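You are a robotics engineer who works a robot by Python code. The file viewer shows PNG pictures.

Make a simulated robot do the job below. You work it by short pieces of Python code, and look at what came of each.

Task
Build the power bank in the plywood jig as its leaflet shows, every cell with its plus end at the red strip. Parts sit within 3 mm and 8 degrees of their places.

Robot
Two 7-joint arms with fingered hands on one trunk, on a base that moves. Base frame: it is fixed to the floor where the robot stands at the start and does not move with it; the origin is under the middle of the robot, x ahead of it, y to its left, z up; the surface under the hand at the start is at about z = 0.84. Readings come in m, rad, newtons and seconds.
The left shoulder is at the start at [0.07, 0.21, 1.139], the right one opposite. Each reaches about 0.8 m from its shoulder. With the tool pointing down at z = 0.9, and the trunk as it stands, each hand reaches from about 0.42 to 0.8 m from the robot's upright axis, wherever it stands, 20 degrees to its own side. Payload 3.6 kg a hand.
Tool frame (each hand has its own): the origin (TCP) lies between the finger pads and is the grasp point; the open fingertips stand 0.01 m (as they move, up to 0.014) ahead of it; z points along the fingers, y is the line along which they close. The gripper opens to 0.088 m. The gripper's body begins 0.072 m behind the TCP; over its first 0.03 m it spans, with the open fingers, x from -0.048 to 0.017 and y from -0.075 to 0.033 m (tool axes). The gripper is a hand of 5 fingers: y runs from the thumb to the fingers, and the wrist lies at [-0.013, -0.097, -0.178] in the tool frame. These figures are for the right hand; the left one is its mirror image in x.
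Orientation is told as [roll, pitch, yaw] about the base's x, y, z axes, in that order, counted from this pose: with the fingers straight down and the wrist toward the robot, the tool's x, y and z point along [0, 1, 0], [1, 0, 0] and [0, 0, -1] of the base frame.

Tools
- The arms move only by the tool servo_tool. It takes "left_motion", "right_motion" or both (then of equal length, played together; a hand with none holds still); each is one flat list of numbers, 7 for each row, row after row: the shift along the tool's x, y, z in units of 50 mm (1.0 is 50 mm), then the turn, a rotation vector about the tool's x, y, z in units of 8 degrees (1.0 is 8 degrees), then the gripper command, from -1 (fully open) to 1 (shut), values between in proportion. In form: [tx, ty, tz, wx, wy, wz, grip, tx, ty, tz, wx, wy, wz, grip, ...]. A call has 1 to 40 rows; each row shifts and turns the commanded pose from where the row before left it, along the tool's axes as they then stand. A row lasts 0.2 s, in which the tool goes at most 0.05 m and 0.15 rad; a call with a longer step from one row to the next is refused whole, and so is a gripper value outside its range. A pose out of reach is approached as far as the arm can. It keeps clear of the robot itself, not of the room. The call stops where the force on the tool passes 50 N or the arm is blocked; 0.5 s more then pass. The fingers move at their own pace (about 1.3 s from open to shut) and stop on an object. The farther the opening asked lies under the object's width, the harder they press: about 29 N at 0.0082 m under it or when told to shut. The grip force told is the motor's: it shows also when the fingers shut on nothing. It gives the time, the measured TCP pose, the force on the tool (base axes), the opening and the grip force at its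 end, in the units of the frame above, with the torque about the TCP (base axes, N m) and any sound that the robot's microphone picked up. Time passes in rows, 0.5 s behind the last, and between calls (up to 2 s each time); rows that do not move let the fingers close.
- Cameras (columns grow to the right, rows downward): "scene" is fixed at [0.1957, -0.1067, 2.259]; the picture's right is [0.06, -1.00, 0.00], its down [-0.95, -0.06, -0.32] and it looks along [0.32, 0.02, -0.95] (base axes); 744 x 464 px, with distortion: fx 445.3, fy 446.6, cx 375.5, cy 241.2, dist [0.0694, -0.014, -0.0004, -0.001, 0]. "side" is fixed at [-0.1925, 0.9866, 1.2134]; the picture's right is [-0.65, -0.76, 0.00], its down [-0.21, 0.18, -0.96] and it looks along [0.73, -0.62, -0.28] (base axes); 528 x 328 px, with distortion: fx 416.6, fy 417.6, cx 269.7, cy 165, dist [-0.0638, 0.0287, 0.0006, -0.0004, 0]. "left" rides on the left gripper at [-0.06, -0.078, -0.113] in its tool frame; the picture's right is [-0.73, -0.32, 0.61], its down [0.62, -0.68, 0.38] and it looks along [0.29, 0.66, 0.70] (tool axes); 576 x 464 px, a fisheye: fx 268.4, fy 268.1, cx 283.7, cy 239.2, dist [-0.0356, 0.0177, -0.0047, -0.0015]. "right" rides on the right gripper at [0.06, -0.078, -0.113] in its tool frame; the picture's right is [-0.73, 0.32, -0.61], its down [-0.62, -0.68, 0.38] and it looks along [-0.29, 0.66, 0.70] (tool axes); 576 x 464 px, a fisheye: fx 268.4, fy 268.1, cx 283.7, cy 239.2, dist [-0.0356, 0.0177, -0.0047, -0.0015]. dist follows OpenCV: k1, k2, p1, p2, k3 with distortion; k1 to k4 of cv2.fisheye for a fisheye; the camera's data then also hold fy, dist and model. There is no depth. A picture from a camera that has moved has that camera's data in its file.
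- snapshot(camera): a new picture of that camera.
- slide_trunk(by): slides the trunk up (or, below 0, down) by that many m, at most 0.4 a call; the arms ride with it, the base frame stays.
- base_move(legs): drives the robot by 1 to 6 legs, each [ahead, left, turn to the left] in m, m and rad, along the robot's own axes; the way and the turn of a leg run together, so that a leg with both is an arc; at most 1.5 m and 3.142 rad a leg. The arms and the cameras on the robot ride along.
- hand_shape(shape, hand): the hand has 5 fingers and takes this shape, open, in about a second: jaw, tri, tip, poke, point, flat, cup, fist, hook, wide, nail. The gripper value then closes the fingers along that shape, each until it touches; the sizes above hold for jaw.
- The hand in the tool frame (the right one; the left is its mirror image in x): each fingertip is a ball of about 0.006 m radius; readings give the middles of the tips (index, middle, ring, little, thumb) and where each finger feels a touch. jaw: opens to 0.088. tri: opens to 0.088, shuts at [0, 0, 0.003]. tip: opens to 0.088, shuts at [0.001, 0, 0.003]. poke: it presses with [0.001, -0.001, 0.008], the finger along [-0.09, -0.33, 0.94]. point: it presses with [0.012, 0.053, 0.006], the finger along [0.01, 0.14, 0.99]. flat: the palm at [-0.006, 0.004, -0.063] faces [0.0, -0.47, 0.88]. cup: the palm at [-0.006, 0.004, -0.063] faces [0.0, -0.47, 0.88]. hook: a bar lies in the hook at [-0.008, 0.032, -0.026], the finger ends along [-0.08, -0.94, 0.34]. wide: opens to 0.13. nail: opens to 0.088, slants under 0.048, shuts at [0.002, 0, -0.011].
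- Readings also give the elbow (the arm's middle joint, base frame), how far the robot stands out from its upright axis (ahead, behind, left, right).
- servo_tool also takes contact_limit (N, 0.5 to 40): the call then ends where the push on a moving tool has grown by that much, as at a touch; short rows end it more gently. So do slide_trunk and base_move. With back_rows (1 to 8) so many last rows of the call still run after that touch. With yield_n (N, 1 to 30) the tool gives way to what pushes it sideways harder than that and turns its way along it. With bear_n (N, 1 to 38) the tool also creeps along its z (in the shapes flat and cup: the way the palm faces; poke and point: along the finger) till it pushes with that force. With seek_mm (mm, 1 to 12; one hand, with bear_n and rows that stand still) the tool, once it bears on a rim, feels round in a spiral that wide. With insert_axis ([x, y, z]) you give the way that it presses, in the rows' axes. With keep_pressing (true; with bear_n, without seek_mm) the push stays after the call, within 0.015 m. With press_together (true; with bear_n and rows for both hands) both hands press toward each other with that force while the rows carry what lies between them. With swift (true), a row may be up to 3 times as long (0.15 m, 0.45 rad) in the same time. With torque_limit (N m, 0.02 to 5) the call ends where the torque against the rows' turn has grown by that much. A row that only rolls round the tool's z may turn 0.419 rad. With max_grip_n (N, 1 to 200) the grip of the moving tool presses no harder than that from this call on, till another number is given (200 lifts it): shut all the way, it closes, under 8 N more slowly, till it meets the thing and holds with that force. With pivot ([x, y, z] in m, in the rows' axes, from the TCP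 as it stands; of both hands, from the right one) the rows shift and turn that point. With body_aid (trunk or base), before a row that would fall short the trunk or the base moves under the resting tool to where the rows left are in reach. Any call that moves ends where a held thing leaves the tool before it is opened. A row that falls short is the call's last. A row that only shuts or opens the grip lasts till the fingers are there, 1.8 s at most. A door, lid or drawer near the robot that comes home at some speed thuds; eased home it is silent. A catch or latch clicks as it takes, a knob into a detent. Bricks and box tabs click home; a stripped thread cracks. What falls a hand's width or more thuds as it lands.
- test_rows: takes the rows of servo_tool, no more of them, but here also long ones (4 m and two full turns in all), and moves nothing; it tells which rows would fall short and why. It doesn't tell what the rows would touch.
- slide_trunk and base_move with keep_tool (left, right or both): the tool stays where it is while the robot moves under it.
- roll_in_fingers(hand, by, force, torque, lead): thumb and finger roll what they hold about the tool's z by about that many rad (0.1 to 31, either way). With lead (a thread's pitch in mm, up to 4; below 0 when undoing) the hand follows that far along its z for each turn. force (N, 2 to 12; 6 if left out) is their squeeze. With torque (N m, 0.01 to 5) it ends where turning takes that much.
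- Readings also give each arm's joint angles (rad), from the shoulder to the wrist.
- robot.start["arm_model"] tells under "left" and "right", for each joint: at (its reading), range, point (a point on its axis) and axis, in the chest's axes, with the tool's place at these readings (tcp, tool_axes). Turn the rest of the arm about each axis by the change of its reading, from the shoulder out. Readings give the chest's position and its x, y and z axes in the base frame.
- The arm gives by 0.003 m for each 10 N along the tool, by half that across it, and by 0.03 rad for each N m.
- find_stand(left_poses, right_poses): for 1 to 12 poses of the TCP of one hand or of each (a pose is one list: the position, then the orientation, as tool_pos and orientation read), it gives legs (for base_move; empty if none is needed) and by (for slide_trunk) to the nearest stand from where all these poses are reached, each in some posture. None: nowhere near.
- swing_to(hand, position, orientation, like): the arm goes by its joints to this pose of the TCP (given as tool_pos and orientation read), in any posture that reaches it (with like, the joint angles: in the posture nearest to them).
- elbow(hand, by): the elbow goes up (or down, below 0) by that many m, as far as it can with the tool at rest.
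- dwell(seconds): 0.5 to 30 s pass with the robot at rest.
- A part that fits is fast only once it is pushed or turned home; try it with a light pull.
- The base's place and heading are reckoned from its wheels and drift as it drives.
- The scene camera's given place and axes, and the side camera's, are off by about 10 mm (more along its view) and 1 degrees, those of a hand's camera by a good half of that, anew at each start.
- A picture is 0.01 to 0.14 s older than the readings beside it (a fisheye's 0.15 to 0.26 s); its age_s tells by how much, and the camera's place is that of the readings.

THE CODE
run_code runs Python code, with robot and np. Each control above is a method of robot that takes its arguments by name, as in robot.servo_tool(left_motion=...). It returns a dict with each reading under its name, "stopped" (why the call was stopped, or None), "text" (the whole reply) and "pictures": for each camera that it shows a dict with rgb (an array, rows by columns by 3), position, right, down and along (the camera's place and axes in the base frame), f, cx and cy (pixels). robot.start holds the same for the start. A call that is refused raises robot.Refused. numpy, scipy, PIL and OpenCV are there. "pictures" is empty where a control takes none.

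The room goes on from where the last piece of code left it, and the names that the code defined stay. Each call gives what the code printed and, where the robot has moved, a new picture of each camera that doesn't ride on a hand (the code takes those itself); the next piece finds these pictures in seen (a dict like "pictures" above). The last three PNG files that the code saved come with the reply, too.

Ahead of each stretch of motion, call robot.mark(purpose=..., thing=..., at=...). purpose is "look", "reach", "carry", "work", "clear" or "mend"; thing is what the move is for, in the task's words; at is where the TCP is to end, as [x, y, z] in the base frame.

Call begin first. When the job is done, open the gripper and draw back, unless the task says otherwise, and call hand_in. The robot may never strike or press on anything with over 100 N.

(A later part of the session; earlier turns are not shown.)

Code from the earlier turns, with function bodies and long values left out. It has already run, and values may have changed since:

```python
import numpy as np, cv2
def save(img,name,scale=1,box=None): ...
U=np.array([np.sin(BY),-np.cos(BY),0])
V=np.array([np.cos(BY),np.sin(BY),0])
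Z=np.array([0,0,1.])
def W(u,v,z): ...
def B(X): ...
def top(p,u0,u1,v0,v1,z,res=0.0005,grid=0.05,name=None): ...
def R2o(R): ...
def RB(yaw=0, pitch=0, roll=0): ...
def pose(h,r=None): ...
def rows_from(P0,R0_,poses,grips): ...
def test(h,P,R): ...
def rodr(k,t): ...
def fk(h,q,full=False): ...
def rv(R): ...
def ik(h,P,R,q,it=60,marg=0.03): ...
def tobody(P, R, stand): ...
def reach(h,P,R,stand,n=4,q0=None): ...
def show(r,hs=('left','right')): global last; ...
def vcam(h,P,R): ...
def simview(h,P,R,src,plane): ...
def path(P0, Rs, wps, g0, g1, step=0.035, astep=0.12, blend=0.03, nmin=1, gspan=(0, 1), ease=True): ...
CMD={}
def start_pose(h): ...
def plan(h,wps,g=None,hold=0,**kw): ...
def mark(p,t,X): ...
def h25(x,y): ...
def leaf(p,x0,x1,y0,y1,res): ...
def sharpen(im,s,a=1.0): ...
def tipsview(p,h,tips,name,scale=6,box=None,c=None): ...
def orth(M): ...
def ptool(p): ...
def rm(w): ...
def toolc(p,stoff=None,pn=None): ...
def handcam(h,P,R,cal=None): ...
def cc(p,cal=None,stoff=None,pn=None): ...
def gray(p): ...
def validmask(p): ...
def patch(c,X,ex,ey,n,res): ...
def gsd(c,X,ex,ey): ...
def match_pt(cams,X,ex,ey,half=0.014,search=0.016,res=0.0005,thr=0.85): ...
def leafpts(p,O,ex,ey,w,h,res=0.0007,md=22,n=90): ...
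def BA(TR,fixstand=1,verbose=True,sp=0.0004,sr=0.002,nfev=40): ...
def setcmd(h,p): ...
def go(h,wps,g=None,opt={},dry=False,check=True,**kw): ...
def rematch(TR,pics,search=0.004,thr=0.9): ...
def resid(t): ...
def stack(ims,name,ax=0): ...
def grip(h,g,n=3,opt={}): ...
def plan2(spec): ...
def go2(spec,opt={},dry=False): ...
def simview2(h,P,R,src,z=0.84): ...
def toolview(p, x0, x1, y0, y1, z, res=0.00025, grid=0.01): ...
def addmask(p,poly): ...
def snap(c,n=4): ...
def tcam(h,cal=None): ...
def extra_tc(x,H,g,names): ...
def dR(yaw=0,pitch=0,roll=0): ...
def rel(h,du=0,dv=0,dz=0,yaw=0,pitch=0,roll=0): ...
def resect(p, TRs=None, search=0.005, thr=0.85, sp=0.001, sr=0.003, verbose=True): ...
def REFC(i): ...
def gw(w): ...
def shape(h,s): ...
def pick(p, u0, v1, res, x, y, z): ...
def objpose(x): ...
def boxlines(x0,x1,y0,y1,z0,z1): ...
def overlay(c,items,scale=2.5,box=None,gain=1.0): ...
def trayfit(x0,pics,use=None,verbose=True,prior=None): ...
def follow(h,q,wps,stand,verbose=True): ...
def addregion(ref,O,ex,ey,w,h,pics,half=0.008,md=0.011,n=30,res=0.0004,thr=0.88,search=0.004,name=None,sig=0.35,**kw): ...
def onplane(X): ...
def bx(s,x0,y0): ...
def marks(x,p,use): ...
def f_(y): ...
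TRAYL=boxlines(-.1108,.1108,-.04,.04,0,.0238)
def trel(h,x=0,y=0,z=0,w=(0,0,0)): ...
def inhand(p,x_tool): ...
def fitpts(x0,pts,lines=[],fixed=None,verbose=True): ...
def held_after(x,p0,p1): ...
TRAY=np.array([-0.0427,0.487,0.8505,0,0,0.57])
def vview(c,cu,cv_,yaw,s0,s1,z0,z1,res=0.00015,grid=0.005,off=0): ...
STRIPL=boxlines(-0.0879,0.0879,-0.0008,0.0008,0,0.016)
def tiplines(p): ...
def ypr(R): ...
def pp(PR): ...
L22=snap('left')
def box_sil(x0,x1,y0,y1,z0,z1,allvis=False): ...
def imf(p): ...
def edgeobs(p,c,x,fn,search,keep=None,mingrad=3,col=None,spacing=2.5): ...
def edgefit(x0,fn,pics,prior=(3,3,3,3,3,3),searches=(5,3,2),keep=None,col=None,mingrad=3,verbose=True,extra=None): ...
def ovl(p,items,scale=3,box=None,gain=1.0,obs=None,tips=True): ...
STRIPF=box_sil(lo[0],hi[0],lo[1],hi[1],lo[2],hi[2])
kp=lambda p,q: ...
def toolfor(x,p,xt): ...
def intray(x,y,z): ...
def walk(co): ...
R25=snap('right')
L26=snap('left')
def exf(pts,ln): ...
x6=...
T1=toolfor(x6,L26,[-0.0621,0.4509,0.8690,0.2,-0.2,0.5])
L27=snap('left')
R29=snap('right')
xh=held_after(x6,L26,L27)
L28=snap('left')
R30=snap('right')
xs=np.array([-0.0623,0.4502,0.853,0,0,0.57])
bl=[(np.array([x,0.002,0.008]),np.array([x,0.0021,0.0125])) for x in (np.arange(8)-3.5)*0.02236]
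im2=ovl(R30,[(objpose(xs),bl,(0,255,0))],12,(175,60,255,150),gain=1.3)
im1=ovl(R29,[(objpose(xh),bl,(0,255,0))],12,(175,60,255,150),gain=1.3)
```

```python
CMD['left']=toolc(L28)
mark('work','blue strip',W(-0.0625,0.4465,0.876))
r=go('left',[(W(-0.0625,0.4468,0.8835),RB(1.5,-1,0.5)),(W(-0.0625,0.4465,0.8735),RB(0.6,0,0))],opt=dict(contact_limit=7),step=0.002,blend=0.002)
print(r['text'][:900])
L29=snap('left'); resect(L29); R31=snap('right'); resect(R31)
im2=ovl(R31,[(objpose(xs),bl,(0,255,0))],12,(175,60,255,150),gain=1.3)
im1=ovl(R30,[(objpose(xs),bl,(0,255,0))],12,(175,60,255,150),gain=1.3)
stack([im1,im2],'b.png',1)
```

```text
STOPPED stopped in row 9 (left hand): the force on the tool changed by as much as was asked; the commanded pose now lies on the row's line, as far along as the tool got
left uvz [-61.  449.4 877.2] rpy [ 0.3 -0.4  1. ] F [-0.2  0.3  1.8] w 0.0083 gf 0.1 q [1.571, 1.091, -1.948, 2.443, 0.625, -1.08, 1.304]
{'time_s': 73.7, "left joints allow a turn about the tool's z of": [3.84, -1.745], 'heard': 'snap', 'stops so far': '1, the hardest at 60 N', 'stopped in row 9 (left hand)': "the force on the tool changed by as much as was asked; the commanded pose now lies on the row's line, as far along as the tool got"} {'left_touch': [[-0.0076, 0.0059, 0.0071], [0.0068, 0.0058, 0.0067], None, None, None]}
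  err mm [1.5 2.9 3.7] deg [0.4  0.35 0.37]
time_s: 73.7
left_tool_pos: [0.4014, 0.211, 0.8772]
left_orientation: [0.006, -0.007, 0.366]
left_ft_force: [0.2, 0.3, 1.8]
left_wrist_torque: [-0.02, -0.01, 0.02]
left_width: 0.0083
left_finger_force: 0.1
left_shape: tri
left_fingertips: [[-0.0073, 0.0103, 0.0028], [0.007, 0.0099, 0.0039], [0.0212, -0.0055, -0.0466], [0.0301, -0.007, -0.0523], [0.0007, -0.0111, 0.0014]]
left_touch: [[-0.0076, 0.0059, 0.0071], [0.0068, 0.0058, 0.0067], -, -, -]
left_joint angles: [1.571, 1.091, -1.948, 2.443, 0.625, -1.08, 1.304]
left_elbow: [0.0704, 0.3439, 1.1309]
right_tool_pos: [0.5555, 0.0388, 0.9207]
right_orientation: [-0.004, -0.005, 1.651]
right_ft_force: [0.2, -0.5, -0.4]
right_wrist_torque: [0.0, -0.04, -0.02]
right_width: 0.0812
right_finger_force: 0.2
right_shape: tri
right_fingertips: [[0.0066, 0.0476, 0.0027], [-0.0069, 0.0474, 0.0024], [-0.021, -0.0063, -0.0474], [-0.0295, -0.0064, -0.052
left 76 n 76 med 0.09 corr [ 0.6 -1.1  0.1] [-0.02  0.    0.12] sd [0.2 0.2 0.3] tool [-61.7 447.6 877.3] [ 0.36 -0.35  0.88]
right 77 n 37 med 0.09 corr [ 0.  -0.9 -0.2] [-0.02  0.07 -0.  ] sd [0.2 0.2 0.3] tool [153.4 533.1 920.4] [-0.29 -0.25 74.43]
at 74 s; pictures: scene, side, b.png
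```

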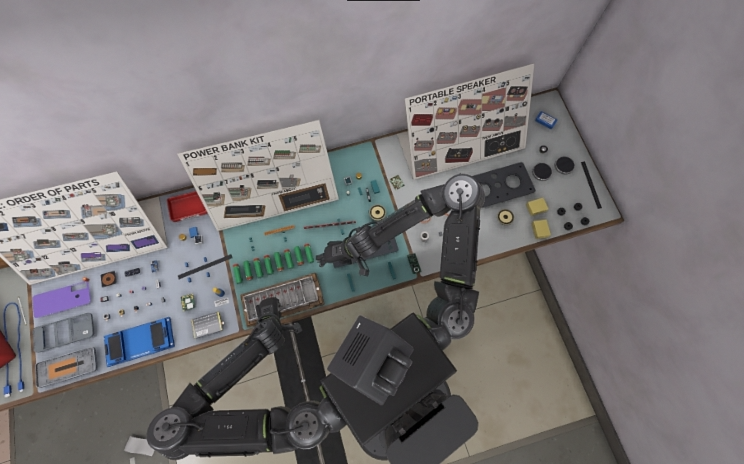

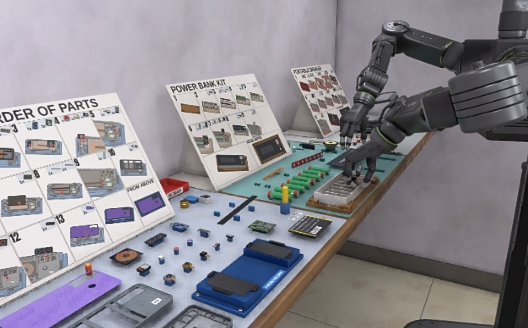

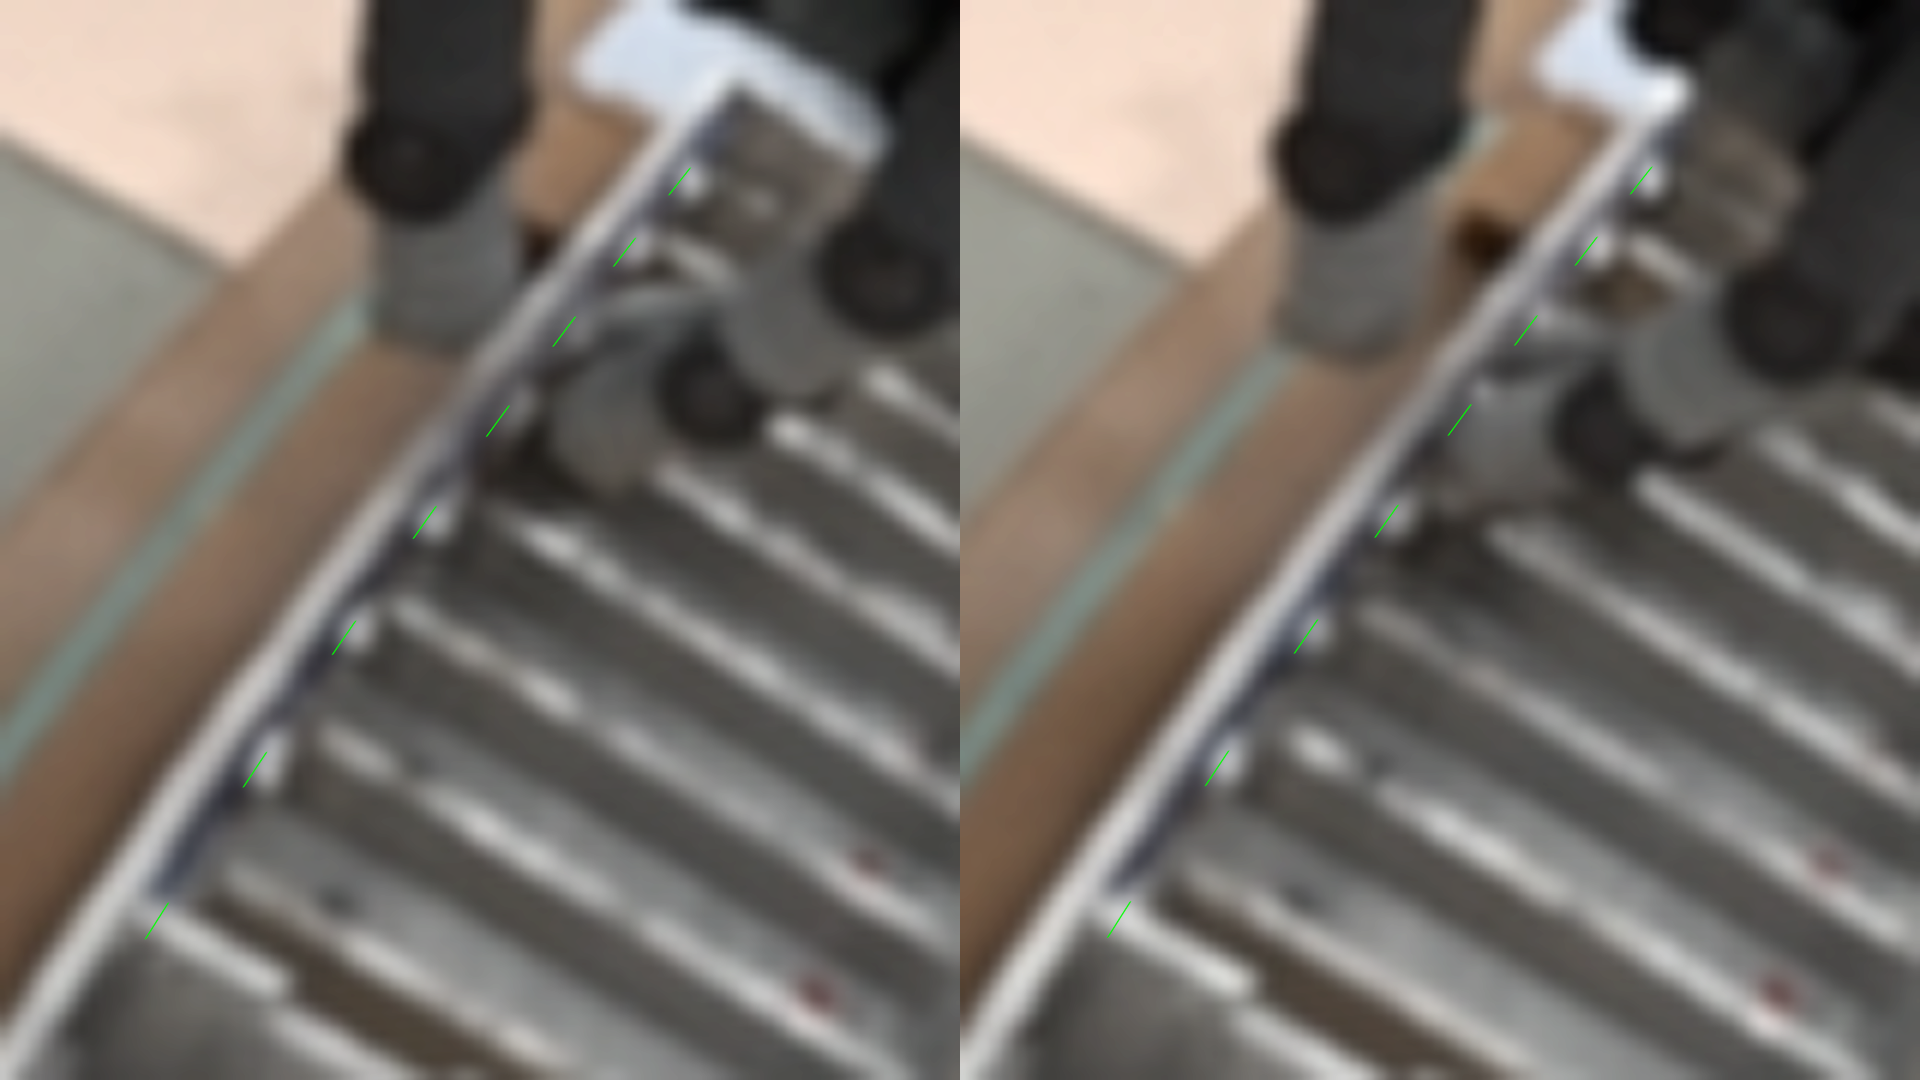

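```python
xr0=np.array([0.1673,0.6908,0.8415,0,0,-9.1])
def redkeep(p,q):
    if p['cam']=='left': return q[0]<0.02 if p['id']==L22['id'] else q[0]<-0.02
    return q[0]>-0.01
xr=edgefit(xr0,STRIPF,[L22,R31,L23],prior=(1.5,1.5,0.4,1,0.2,1),keep=redkeep,searches=(3,2,1.5))
ims=[ovl(L22,[(objpose(xr),STRIPL,(0,255,0))],4,(370,10,576,170),obs=edgefit.OB[0]),ovl(R31,[(objpose(xr),STRIPL,(0,255,0))],4,(240,300,446,460),obs=edgefit.OB[1])]
stack(ims,'a.png',1)
top(cc(L28),-0.17,0.08,0.44,0.54,0.862,0.00015,0.01,'b.png')
top(cc(R25),-0.17,0.08,0.44,0.54,0.862,0.00015,0.01,'c.png')
```

```text
fit [167.04 690.05 841.82  -1.4    0.07  -9.23] sd [0.24 0.33 0.3  0.58 0.18 0.23] n [89, 68, 37] med 0.09
at 74 s; pictures: a.png, b.png, c.png
```

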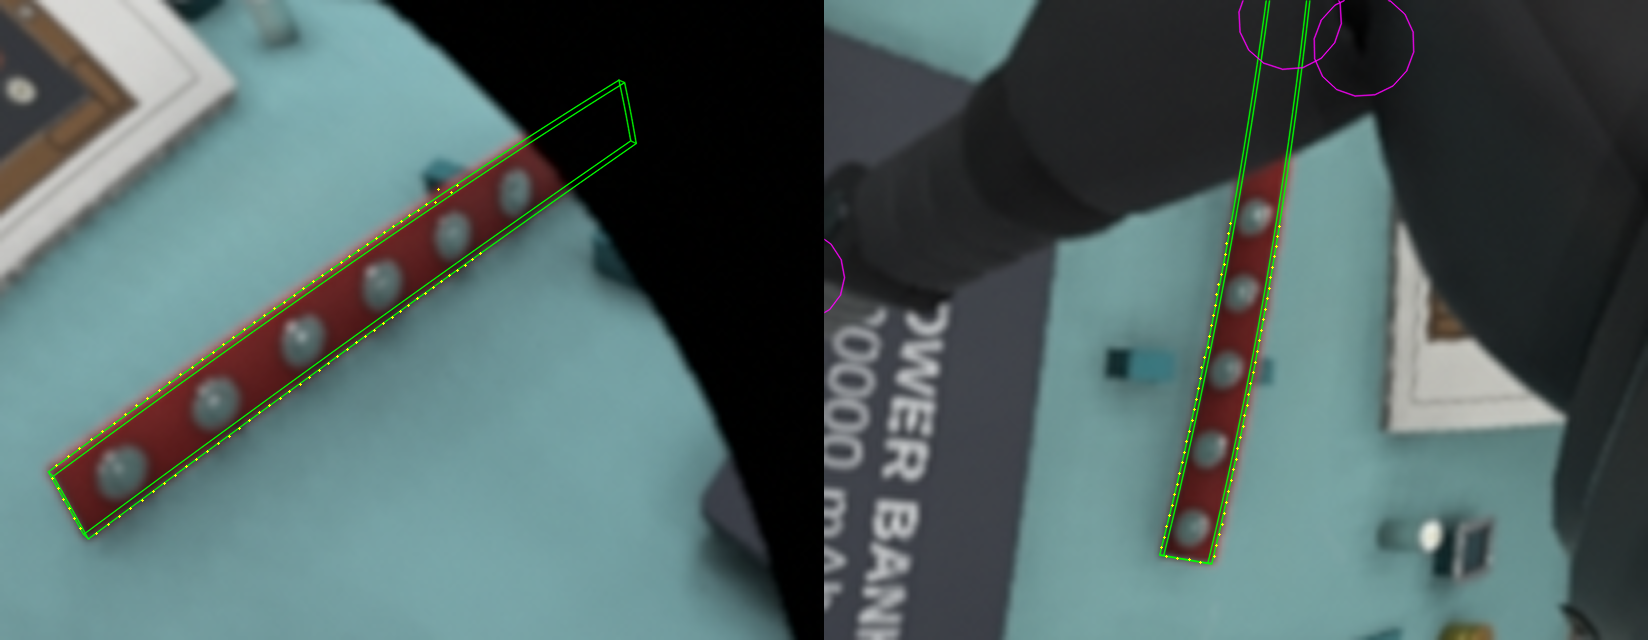

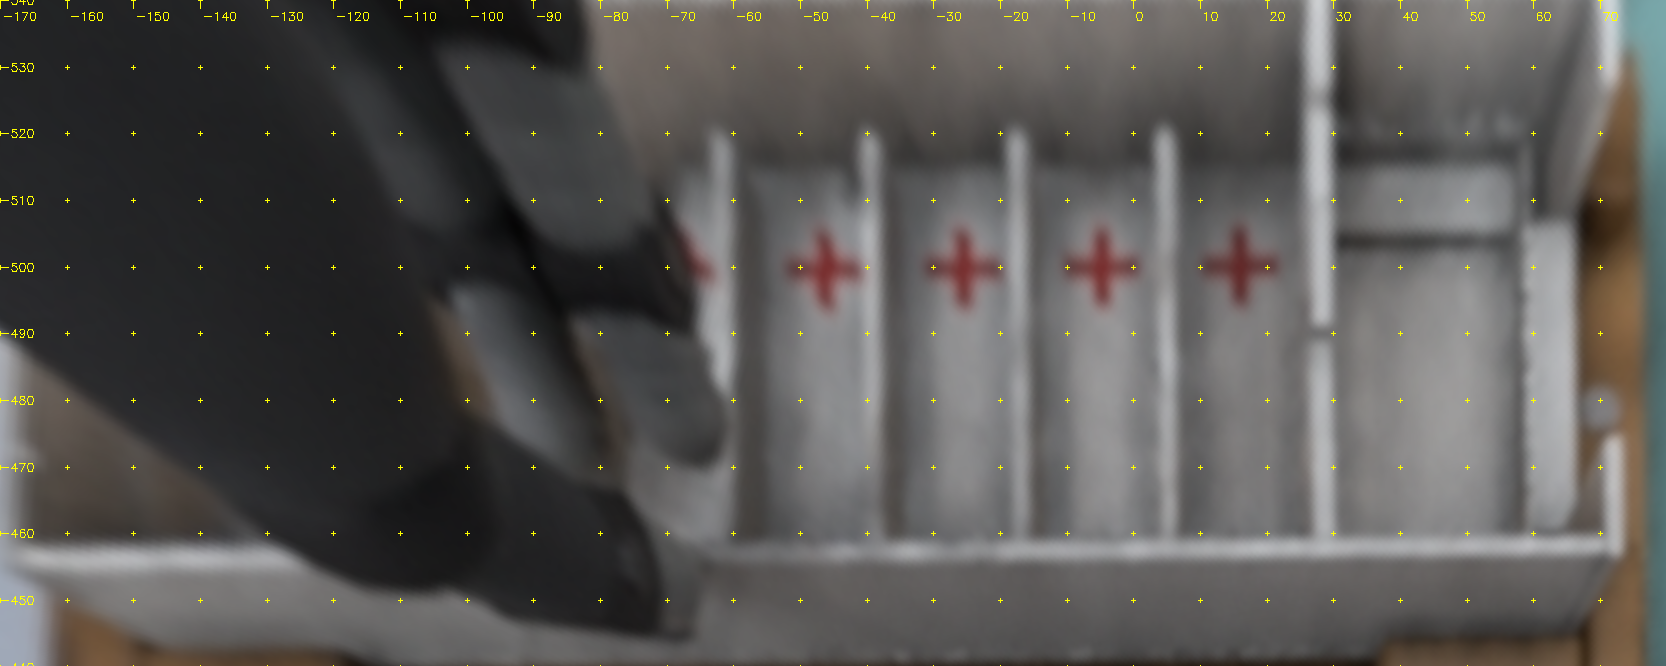

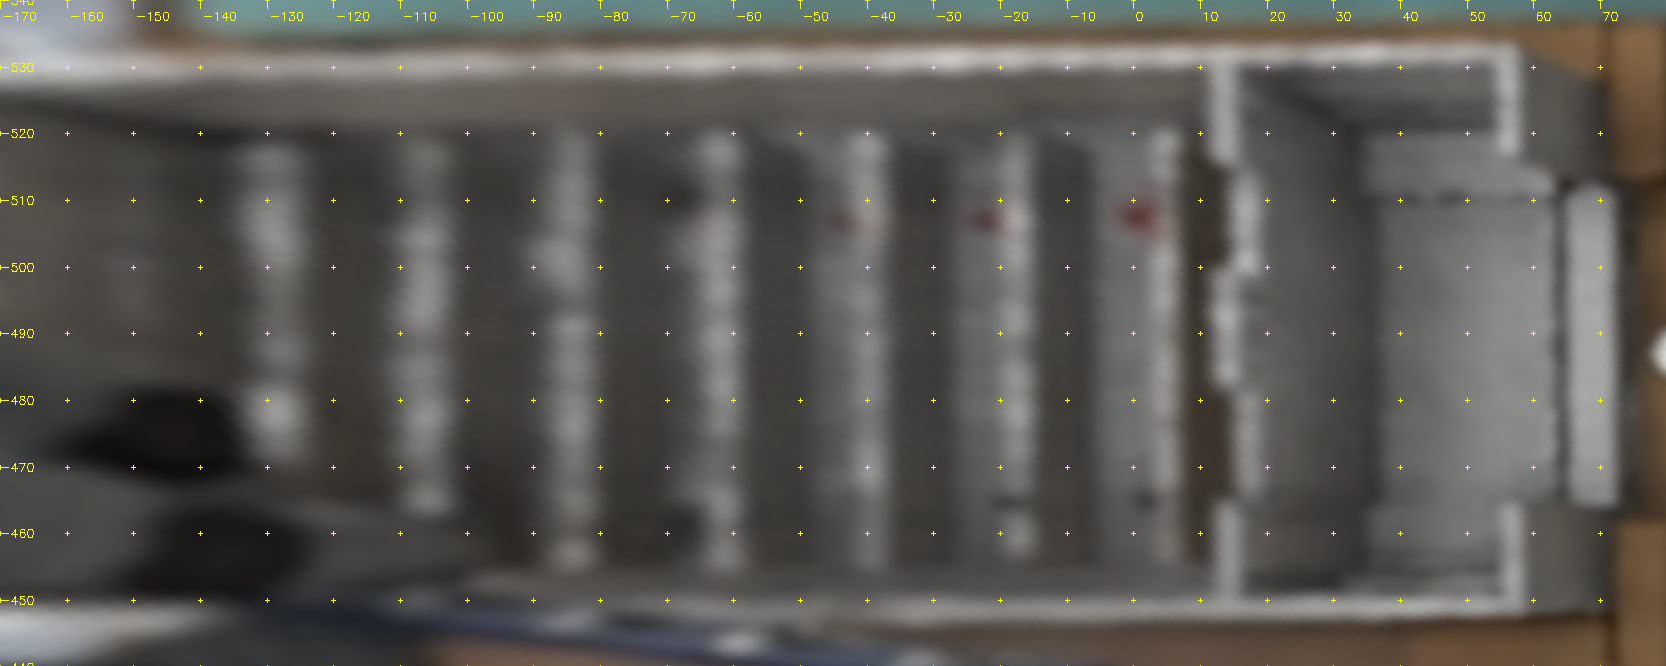

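```python
CMD['left']=toolc(L29); CMD['right']=toolc(R31)
spec={'left':dict(wps=[(W(-0.0620,0.449,0.905),RB(0)),(W(-0.13,0.56,0.925),RB(-60)),(W(-0.1645,0.612,0.915),RB(-90))],g=gw(0.036),gspan=(0.3,0.9)),
      'right':dict(wps=[(W(0.165,0.680,0.905),RB(-9.2)),(W(0.167,0.690,0.885),RB(-9.2)),(W(0.167,0.690,0.860),RB(-9.2))],g=gw(0.016))}
try:
    go2(spec,dry=True)
except Exception as e: print('ERR',repr(e))
```

```text
15 rows: every row is in reach
left fingertips at the last pose, as now bent (base frame): [[0.517, 0.352, 0.911], [0.53, 0.356, 0.91], [0.538, 0.376, 0.961], [0.546, 0.38, 0.966], [0.516, 0.374, 0.912]]
right fingertips at the last pose, as now bent (base frame): [[0.753, 0.096, 0.857], [0.755, 0.082, 0.857], [0.706, 0.058, 0.906], [0.707, 0.049, 0.911], [0.661, 0.071, 0.857]]
at 74 s; pictures: scene, side
```

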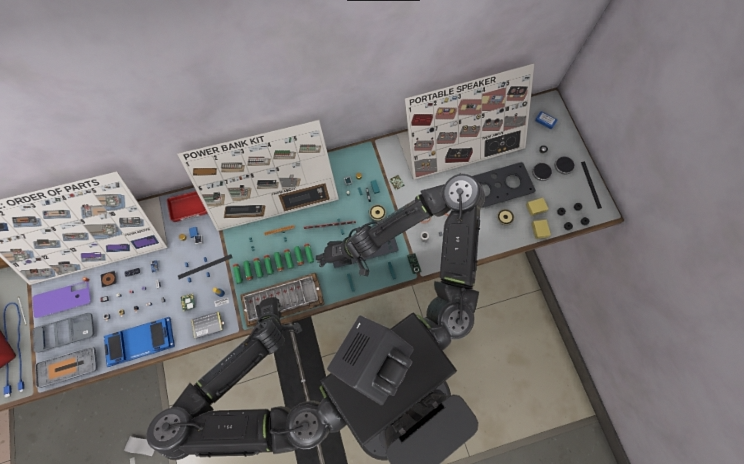

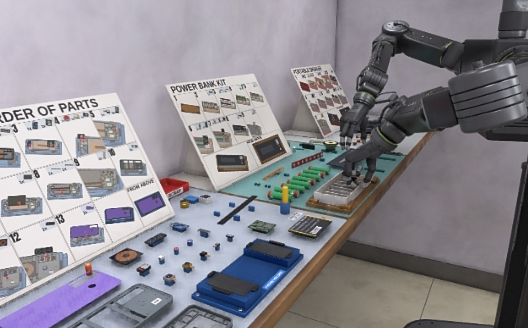

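```python
spec['left']['blend']=0.012; spec['right']['gspan']=(0,0.55); spec['right']['blend']=0.02
mark('reach','red strip',W(0.167,0.690,0.858))
r=go2(spec)
L30=snap('left'); resect(L30); R32=snap('right'); resect(R32)
save(ovl(R32,[(objpose(xr),STRIPL,(0,255,0))],2.5),'a.png')
save(ovl(L30,[(objpose(TRAY),TRAYL,(0,255,0))],2.5),'b.png')
```

```text
left uvz [-165.8  613.7  914.8] rpy [ -0.3  -0.3 -90.1] F [0.2 0.  0.1] w 0.0359 gf 0.0 q [1.693, 0.442, -2.215, 0.773, 2.744, -1.403, -1.862]
right uvz [167.2 692.5 859.2] rpy [-0.2 -0.1 -9.2] F [ 0.7  0.2 -1.2] w 0.0169 gf 0.1 q [1.756, 0.478, -2.178, 1.77, 0.958, -1.232, 2.023]
{'time_s': 78.2, "left joints allow a turn about the tool's z of": [0.0, -1.047], "right joints allow a turn about the tool's z of": [1.222, -1.047], 'stops so far': '1, the hardest at 60 N'} {}
   left err mm [-1.3  1.7 -0.2] deg [-0.34 -0.34 -0.07]
   right err mm [ 0.2  2.5 -0.8] deg [ 0.08 -0.24  0.03]
left 78 n 17 med 0.13 corr [1.  0.6 1.3] [ 0.06 -0.02  0.04] sd [0.1 0.1 0.4] tool [-164.9  614.1  914. ] [ -0.44  -0.25 -90.14]
right 79 n 23 med 0.2 corr [-0.7  2.2  0.6] [-0.11 -0.07  0.1 ] sd [0.3 0.2 0.3] tool [165.5 692.9 860.3] [-0.19  0.08 -9.24]
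at 78 s; pictures: scene, side, a.png, b.png
```

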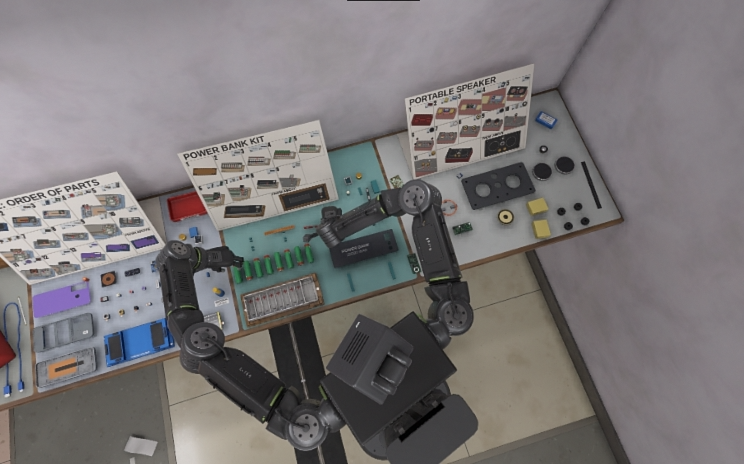

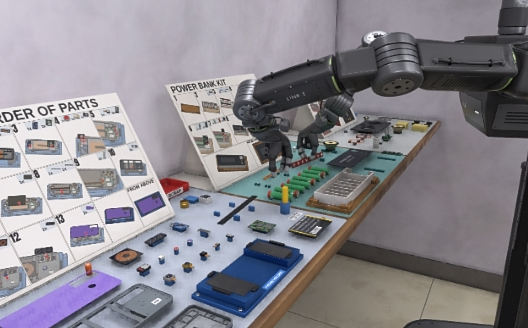

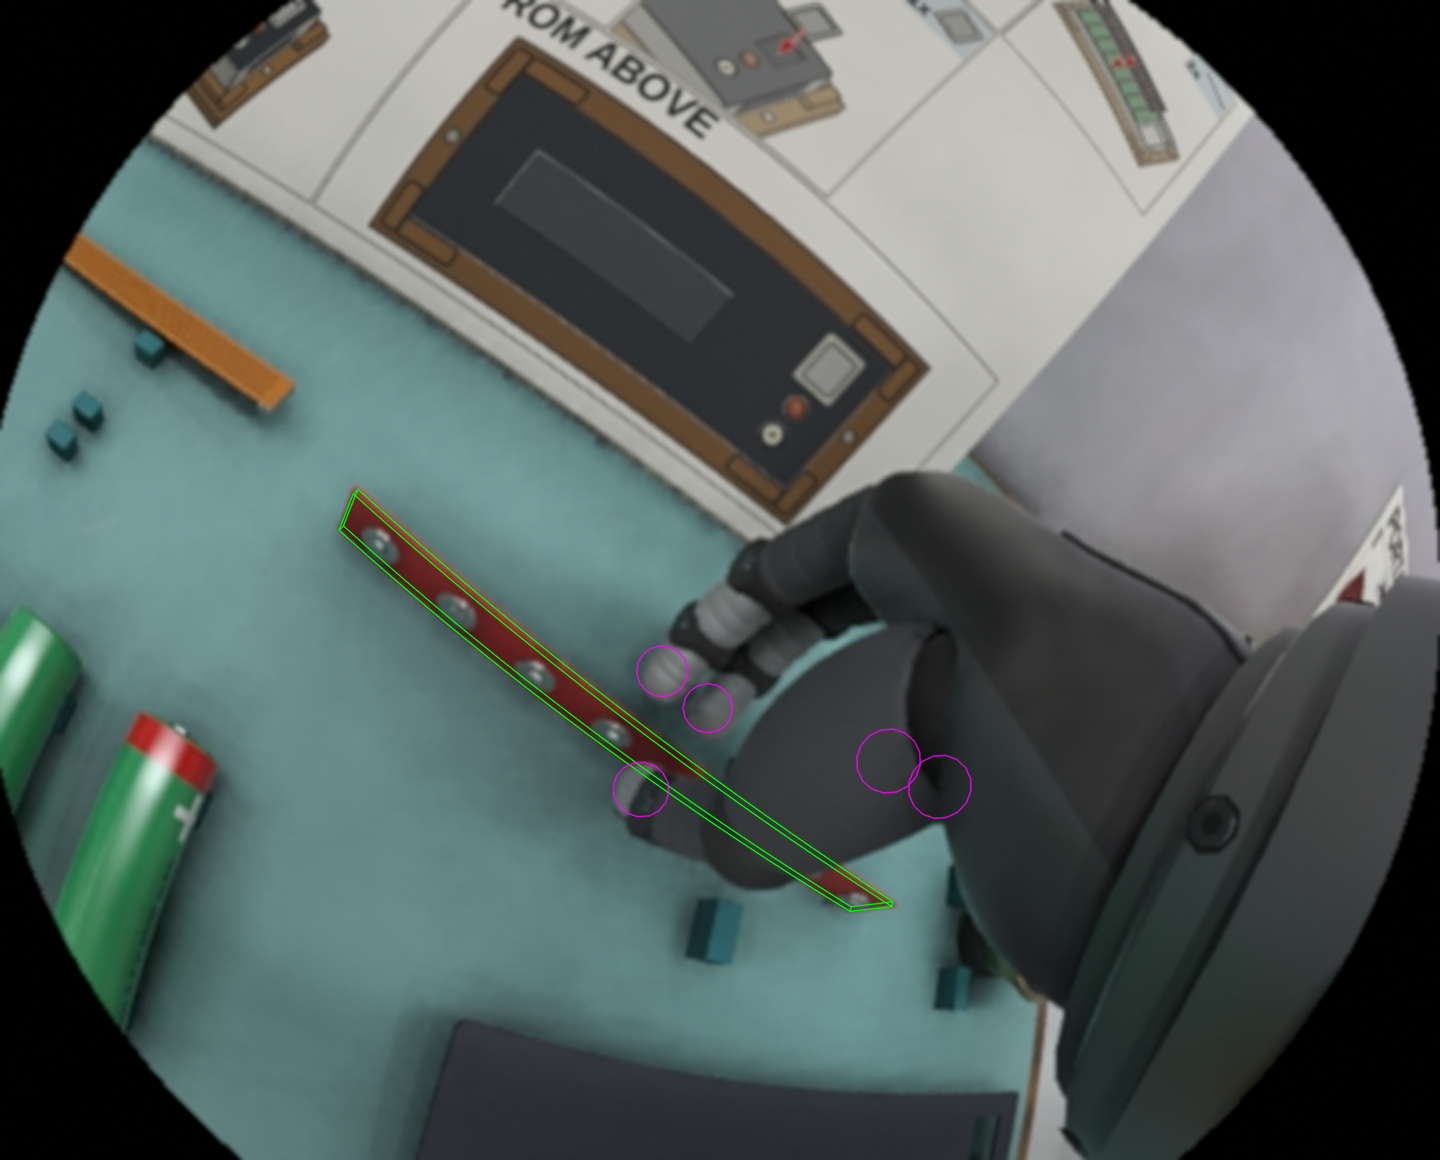

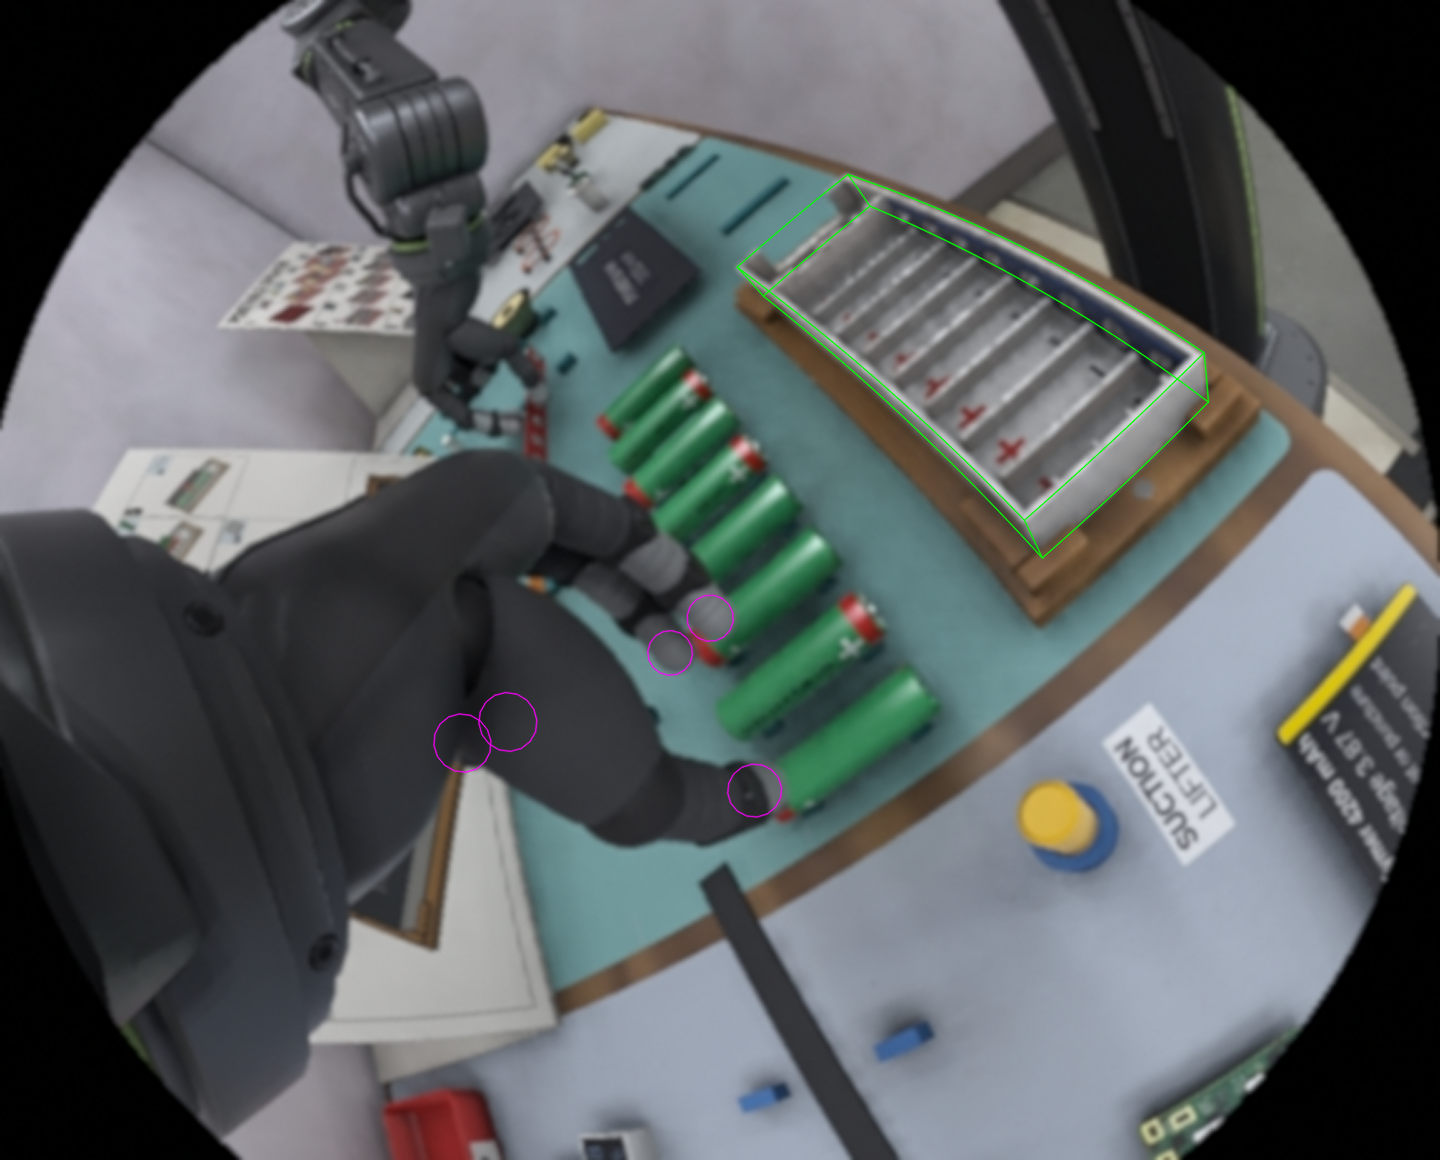

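```python
kr=lambda p,q: q[0]<-0.012 or q[0]>0.07
xr1=edgefit(xr,STRIPF,[R32],prior=(1,1,0.4,1,0.2,0.5),keep=kr,searches=(3,2,1.5))
O,R_=objpose(xr1)
Pt=O+R_@np.array([0,0.0008,0.0155]); print(B(Pt))
CMD['right']=toolc(R32)
r=go('right',[(Pt,RB(xr1[5]))],nmin=2)
r=grip('right',1,1,dict(max_grip_n=8))
R33=snap('right'); resect(R33)
xr2=edgefit(xr1,STRIPF,[R33],prior=(1,1.5,0.4,4,0.5,3),keep=kr,searches=(5,3,1.5))
save(ovl(R33,[(objpose(xr2),STRIPL,(0,255,0))],5,(120,180,380,380),obs=edgefit.OB[0]),'a.png')
```

```text
fit [166.65 689.92 841.93  -2.79   0.1   -9.39] sd [0.24 0.18 0.32 0.41 0.19 0.12] n [121] med 0.16
[0.16693119 0.69144853 0.85737047]
right uvz [168.7 693.4 856.9] rpy [ 0.3 -0.1 -9. ] F [ 0.3 -0.3  0.5] w 0.0169 gf 0.2 q [1.749, 0.485, -2.18, 1.777, 0.942, -1.227, 2.035]
{'time_s': 79.0, "right joints allow a turn about the tool's z of": [1.222, -1.047], 'stops so far': '1, the hardest at 60 N'} {}
  err mm [ 1.8  2.  -0.5] deg [0.1  0.27 0.39]
right uvz [169.1 693.3 857.1] rpy [ 0.3 -0.1 -9.1] F [-0.3  0.   0.1] w 0.0 gf 8.8 q [1.749, 0.485, -2.18, 1.778, 0.942, -1.229, 2.035]
{'time_s': 80.7, "right joints allow a turn about the tool's z of": [1.222, -1.047], 'stops so far': '1, the hardest at 60 N'} {'left_mean force': [-0.21, -0.15, 0.13], 'right_mean force': [-0.12, 0.01, 0.43], 'right_touch': [[0.0057, -0.0019, 0.0031], [-0.0077, 0.0004, 0.0028], None, None, [-0.0004, -0.0057, 0.0023]]}
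  tips [[0.0072, 0.0015, 0.0019], [-0.0074, 0.0041, 0.0032], [-0.0208, -0.0054, -0.0509], [-0.0303, -0.007, -0.0559], [-0.0007, -0.0087, 0.0019]]
right 80 n 23 med 0.23 corr [-1.4  2.3 -0.5] [-0.1  -0.06  0.02] sd [0.3 0.2 0.3] tool [166.6 691.5 857.5] [ 0.24  0.1  -9.33]
fit [166.6  692.   841.95   4.5    0.15  -8.57] sd [0.98 0.3  0.39 0.85 0.49 0.29] n [54] med 0.59
at 81 s; pictures: scene, side, a.png
```

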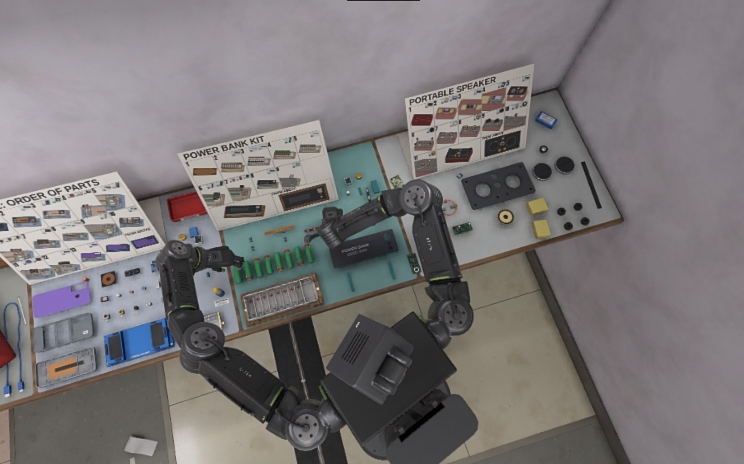

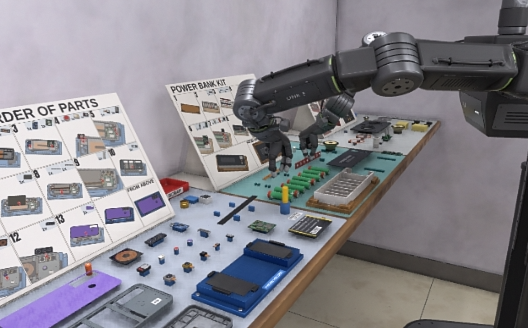

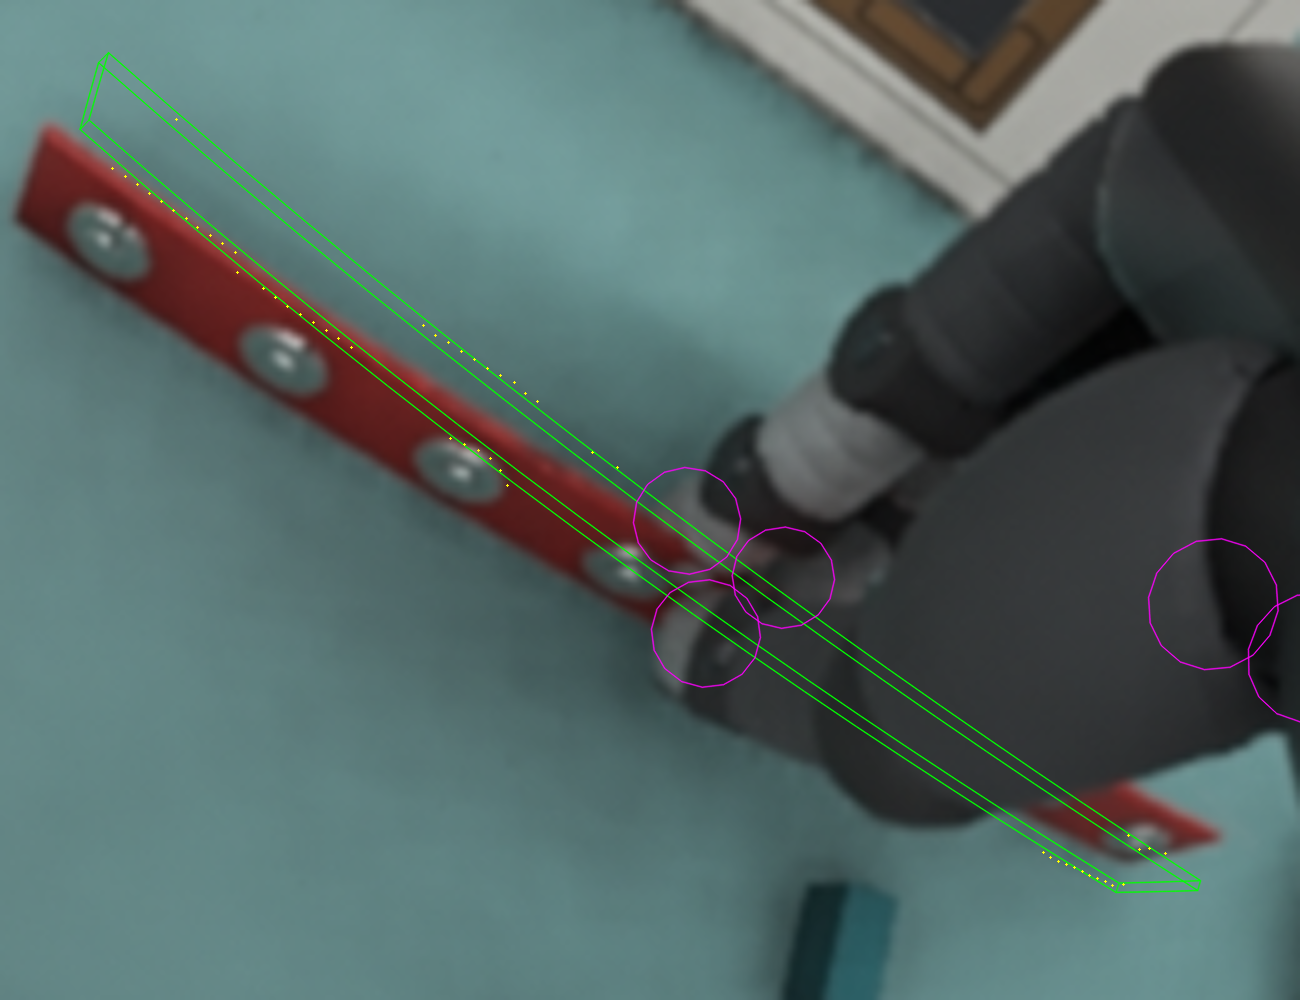

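```python
b=bx(5,120,180)
x0=fitpts(np.array([0.1666,0.688,0.842,-3,0,-1.]),[(R33,b(47,124),(-0.0879,0,0.016)),(R33,b(14,216),(-0.0879,-0.0008,0)),(R33,b(1222,836),(0.0879,0,0.016)),(R33,b(1110,858),(0.0879,-0.0008,0))])
x0[2]=0.8422;x0[4]=0
xr2=edgefit(x0,STRIPF,[R33],prior=(1,1.5,0.5,4,0.7,3),keep=kr,searches=(4,3,1.5))
save(ovl(R33,[(objpose(xr2),STRIPL,(0,255,0))],5,(120,180,380,380),obs=edgefit.OB[0]),'a.png')
Tt=toolfor(xr2,R33,[-0.0620,0.5218,0.880,0,0,0.57]); print(pp(Tt))
CMD['right']=toolc(R33)
wps=[(CMD['right'][0]+Z*0.042,CMD['right'][1]),(Tt[0]+Z*0.008+V*0.03+U*0.04,Tt[1]),Tt]
go('right',wps,dry=True,blend=0.02)
```

```text
[167.4 686.8 845.3] [-4.98  1.95 -1.39] sd [0.54 1.01 2.29 1.86 1.67 0.86] res px [ 0.2  0.4 -0.3 -0.5 -0.9 -0.2  4.3  0.2]
fit [167.12 687.65 842.02  -2.09  -0.01  -2.24] sd [0.24 0.21 0.44 0.47 0.49 0.23] n [120] med 0.19
(array([-62.7, 525.1, 895.6]), array([-6.52, -1.97,  0.51]))
11 rows: every row is in reach
at 81 s; pictures: scene, side, a.png
```

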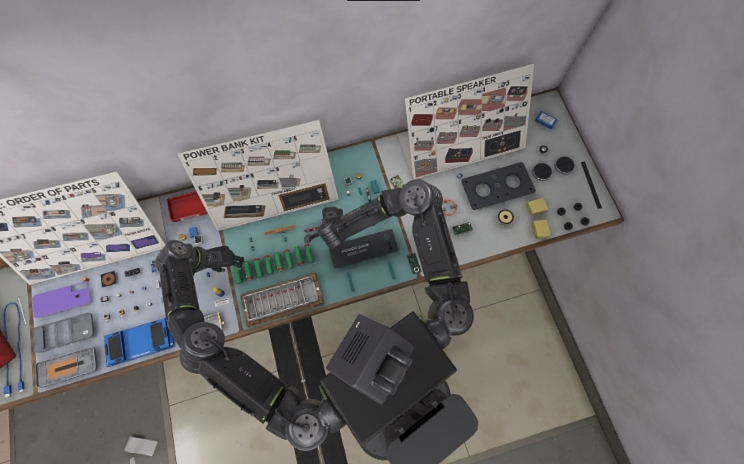

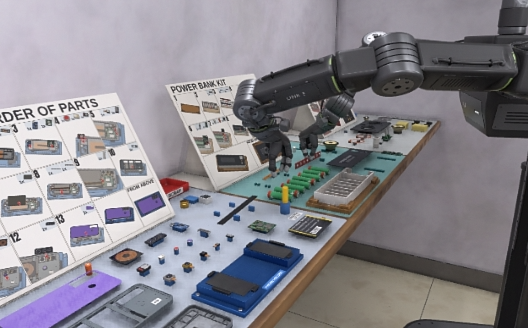

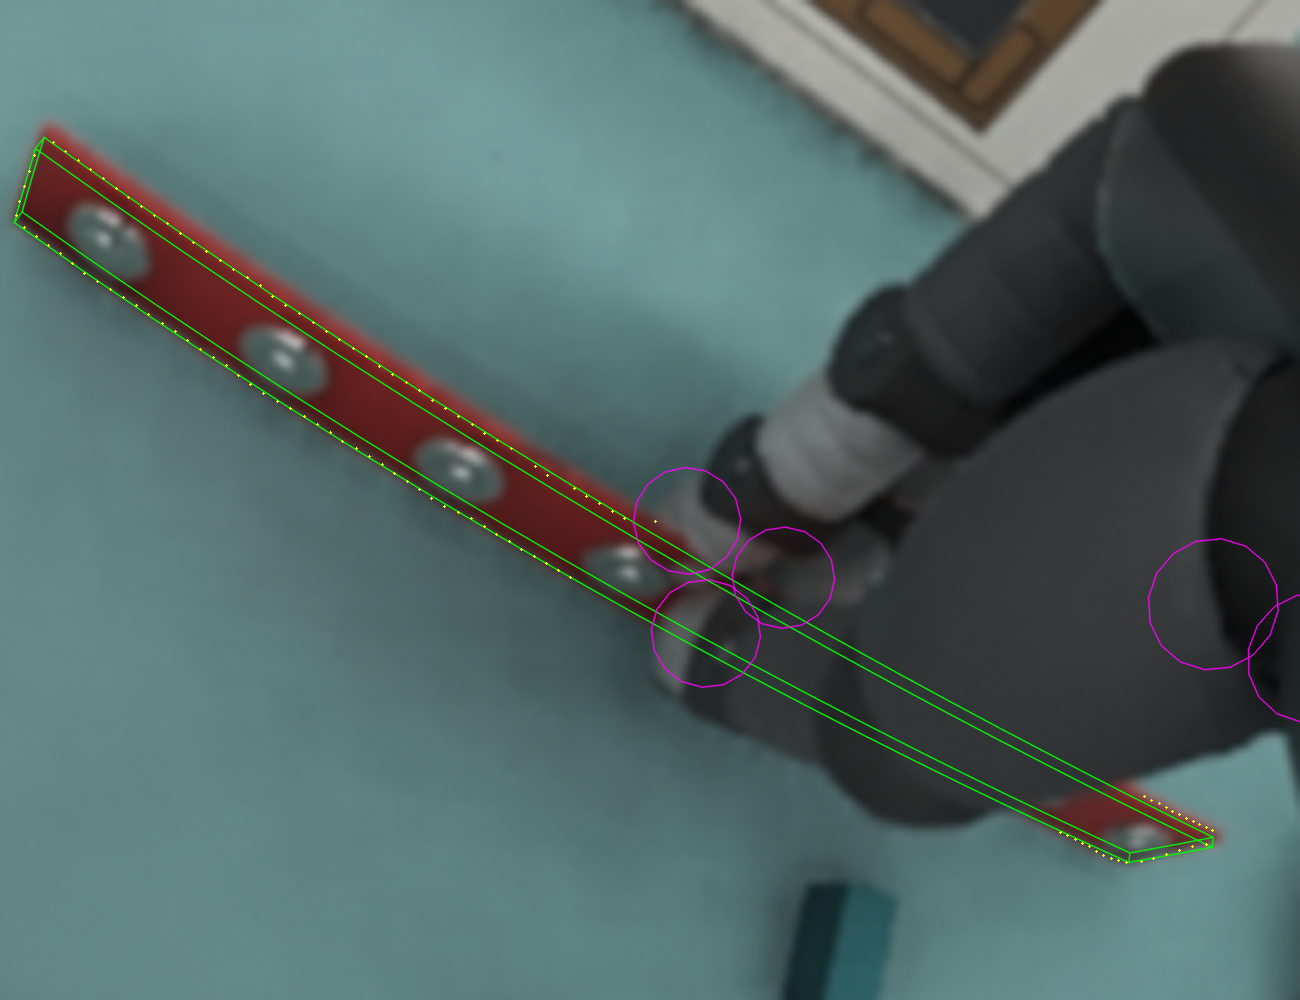

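```python
RED=(1,-0.5,-0.5)
x0=xr2.copy(); x0[3]=-7
xr2=edgefit(x0,STRIPF,[R33],prior=(1,1.5,0.5,4,0.7,3),keep=kr,searches=(3,2,1.5),col=RED)
Tt=toolfor(xr2,R33,[-0.0620,0.5212,0.880,-1.5,0,0.57]); print(pp(Tt))
CMD['right']=toolc(R33)
wps=[(CMD['right'][0]+Z*0.042,CMD['right'][1]),(Tt[0]+Z*0.008+V*0.03+U*0.04,Tt[1]),Tt]
mark('carry','red strip',W(-0.0625,0.525,0.885))
r=go('right',wps,blend=0.02,step=0.03)
R34=snap('right'); resect(R34); L31=snap('left'); resect(L31)
xh=held_after(xr2,R33,R34); print(xh)
xr3=edgefit(xh,STRIPF,[R34],prior=(1,1.5,0.5,4,2,3),keep=kr,searches=(8,5,3,1.5),col=RED,mingrad=8)
save(ovl(R34,[(objpose(xr3),STRIPL,(0,255,0))],5,(110,180,380,380),obs=edgefit.OB[0]),'a.png')
save(ovl(L31,[(objpose(xr3),STRIPL,(0,255,0))],7,(280,60,470,230),gain=1.2),'b.png')
```

```text
fit [166.72 687.33 842.23  -9.35  -0.52  -2.66] sd [0.24 0.2  0.42 0.51 0.43 0.22] n [124] med 0.11
(array([-62.1, 523.3, 895.7]), array([-6.16, -7.64,  1.67]))
right uvz [-60.9 523.7 895.2] rpy [ 1.7 -8.  -5.8] F [ 0.5 -0.2  0. ] w 0.0 gf 8.3 q [1.888, -0.354, -2.138, 1.489, 1.302, -1.415, 2.347]
{'time_s': 83.7, "right joints allow a turn about the tool's z of": [0.0, -1.745], 'stops so far': '1, the hardest at 60 N'} {'right_touch': [[0.0068, -0.0011, 0.0024], [-0.0082, 0.0, 0.0031], None, None, [0.0012, -0.0035, 0.0027]]}
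  err mm [ 1.2  0.5 -0.5] deg [ 0.32 -0.05  0.31]
right 81 n 99 med 0.09 corr [1.9 3.  1.5] [ 0.14 -0.11  0.11] sd [0.1 0.2 0.3] tool [-59.8 524.2 895.3] [ 1.61 -7.89 -5.93]
left 82 n 17 med 0.11 corr [0.8 0.2 1.2] [ 0.03 -0.06  0.04] sd [0.1 0.1 0.4] tool [-165.1  613.8  914.1] [ -0.47  -0.33 -90.14]
[-0.05963404  0.52225133  0.87951225 -1.25688788 -0.09047845  0.79015685]
fit [-60.52 522.4  879.61  -1.5    0.4   -1.05] sd [0.29 0.29 0.45 0.57 0.56 0.4 ] n [117] med 0.1
at 84 s; pictures: scene, side, a.png, b.png
```

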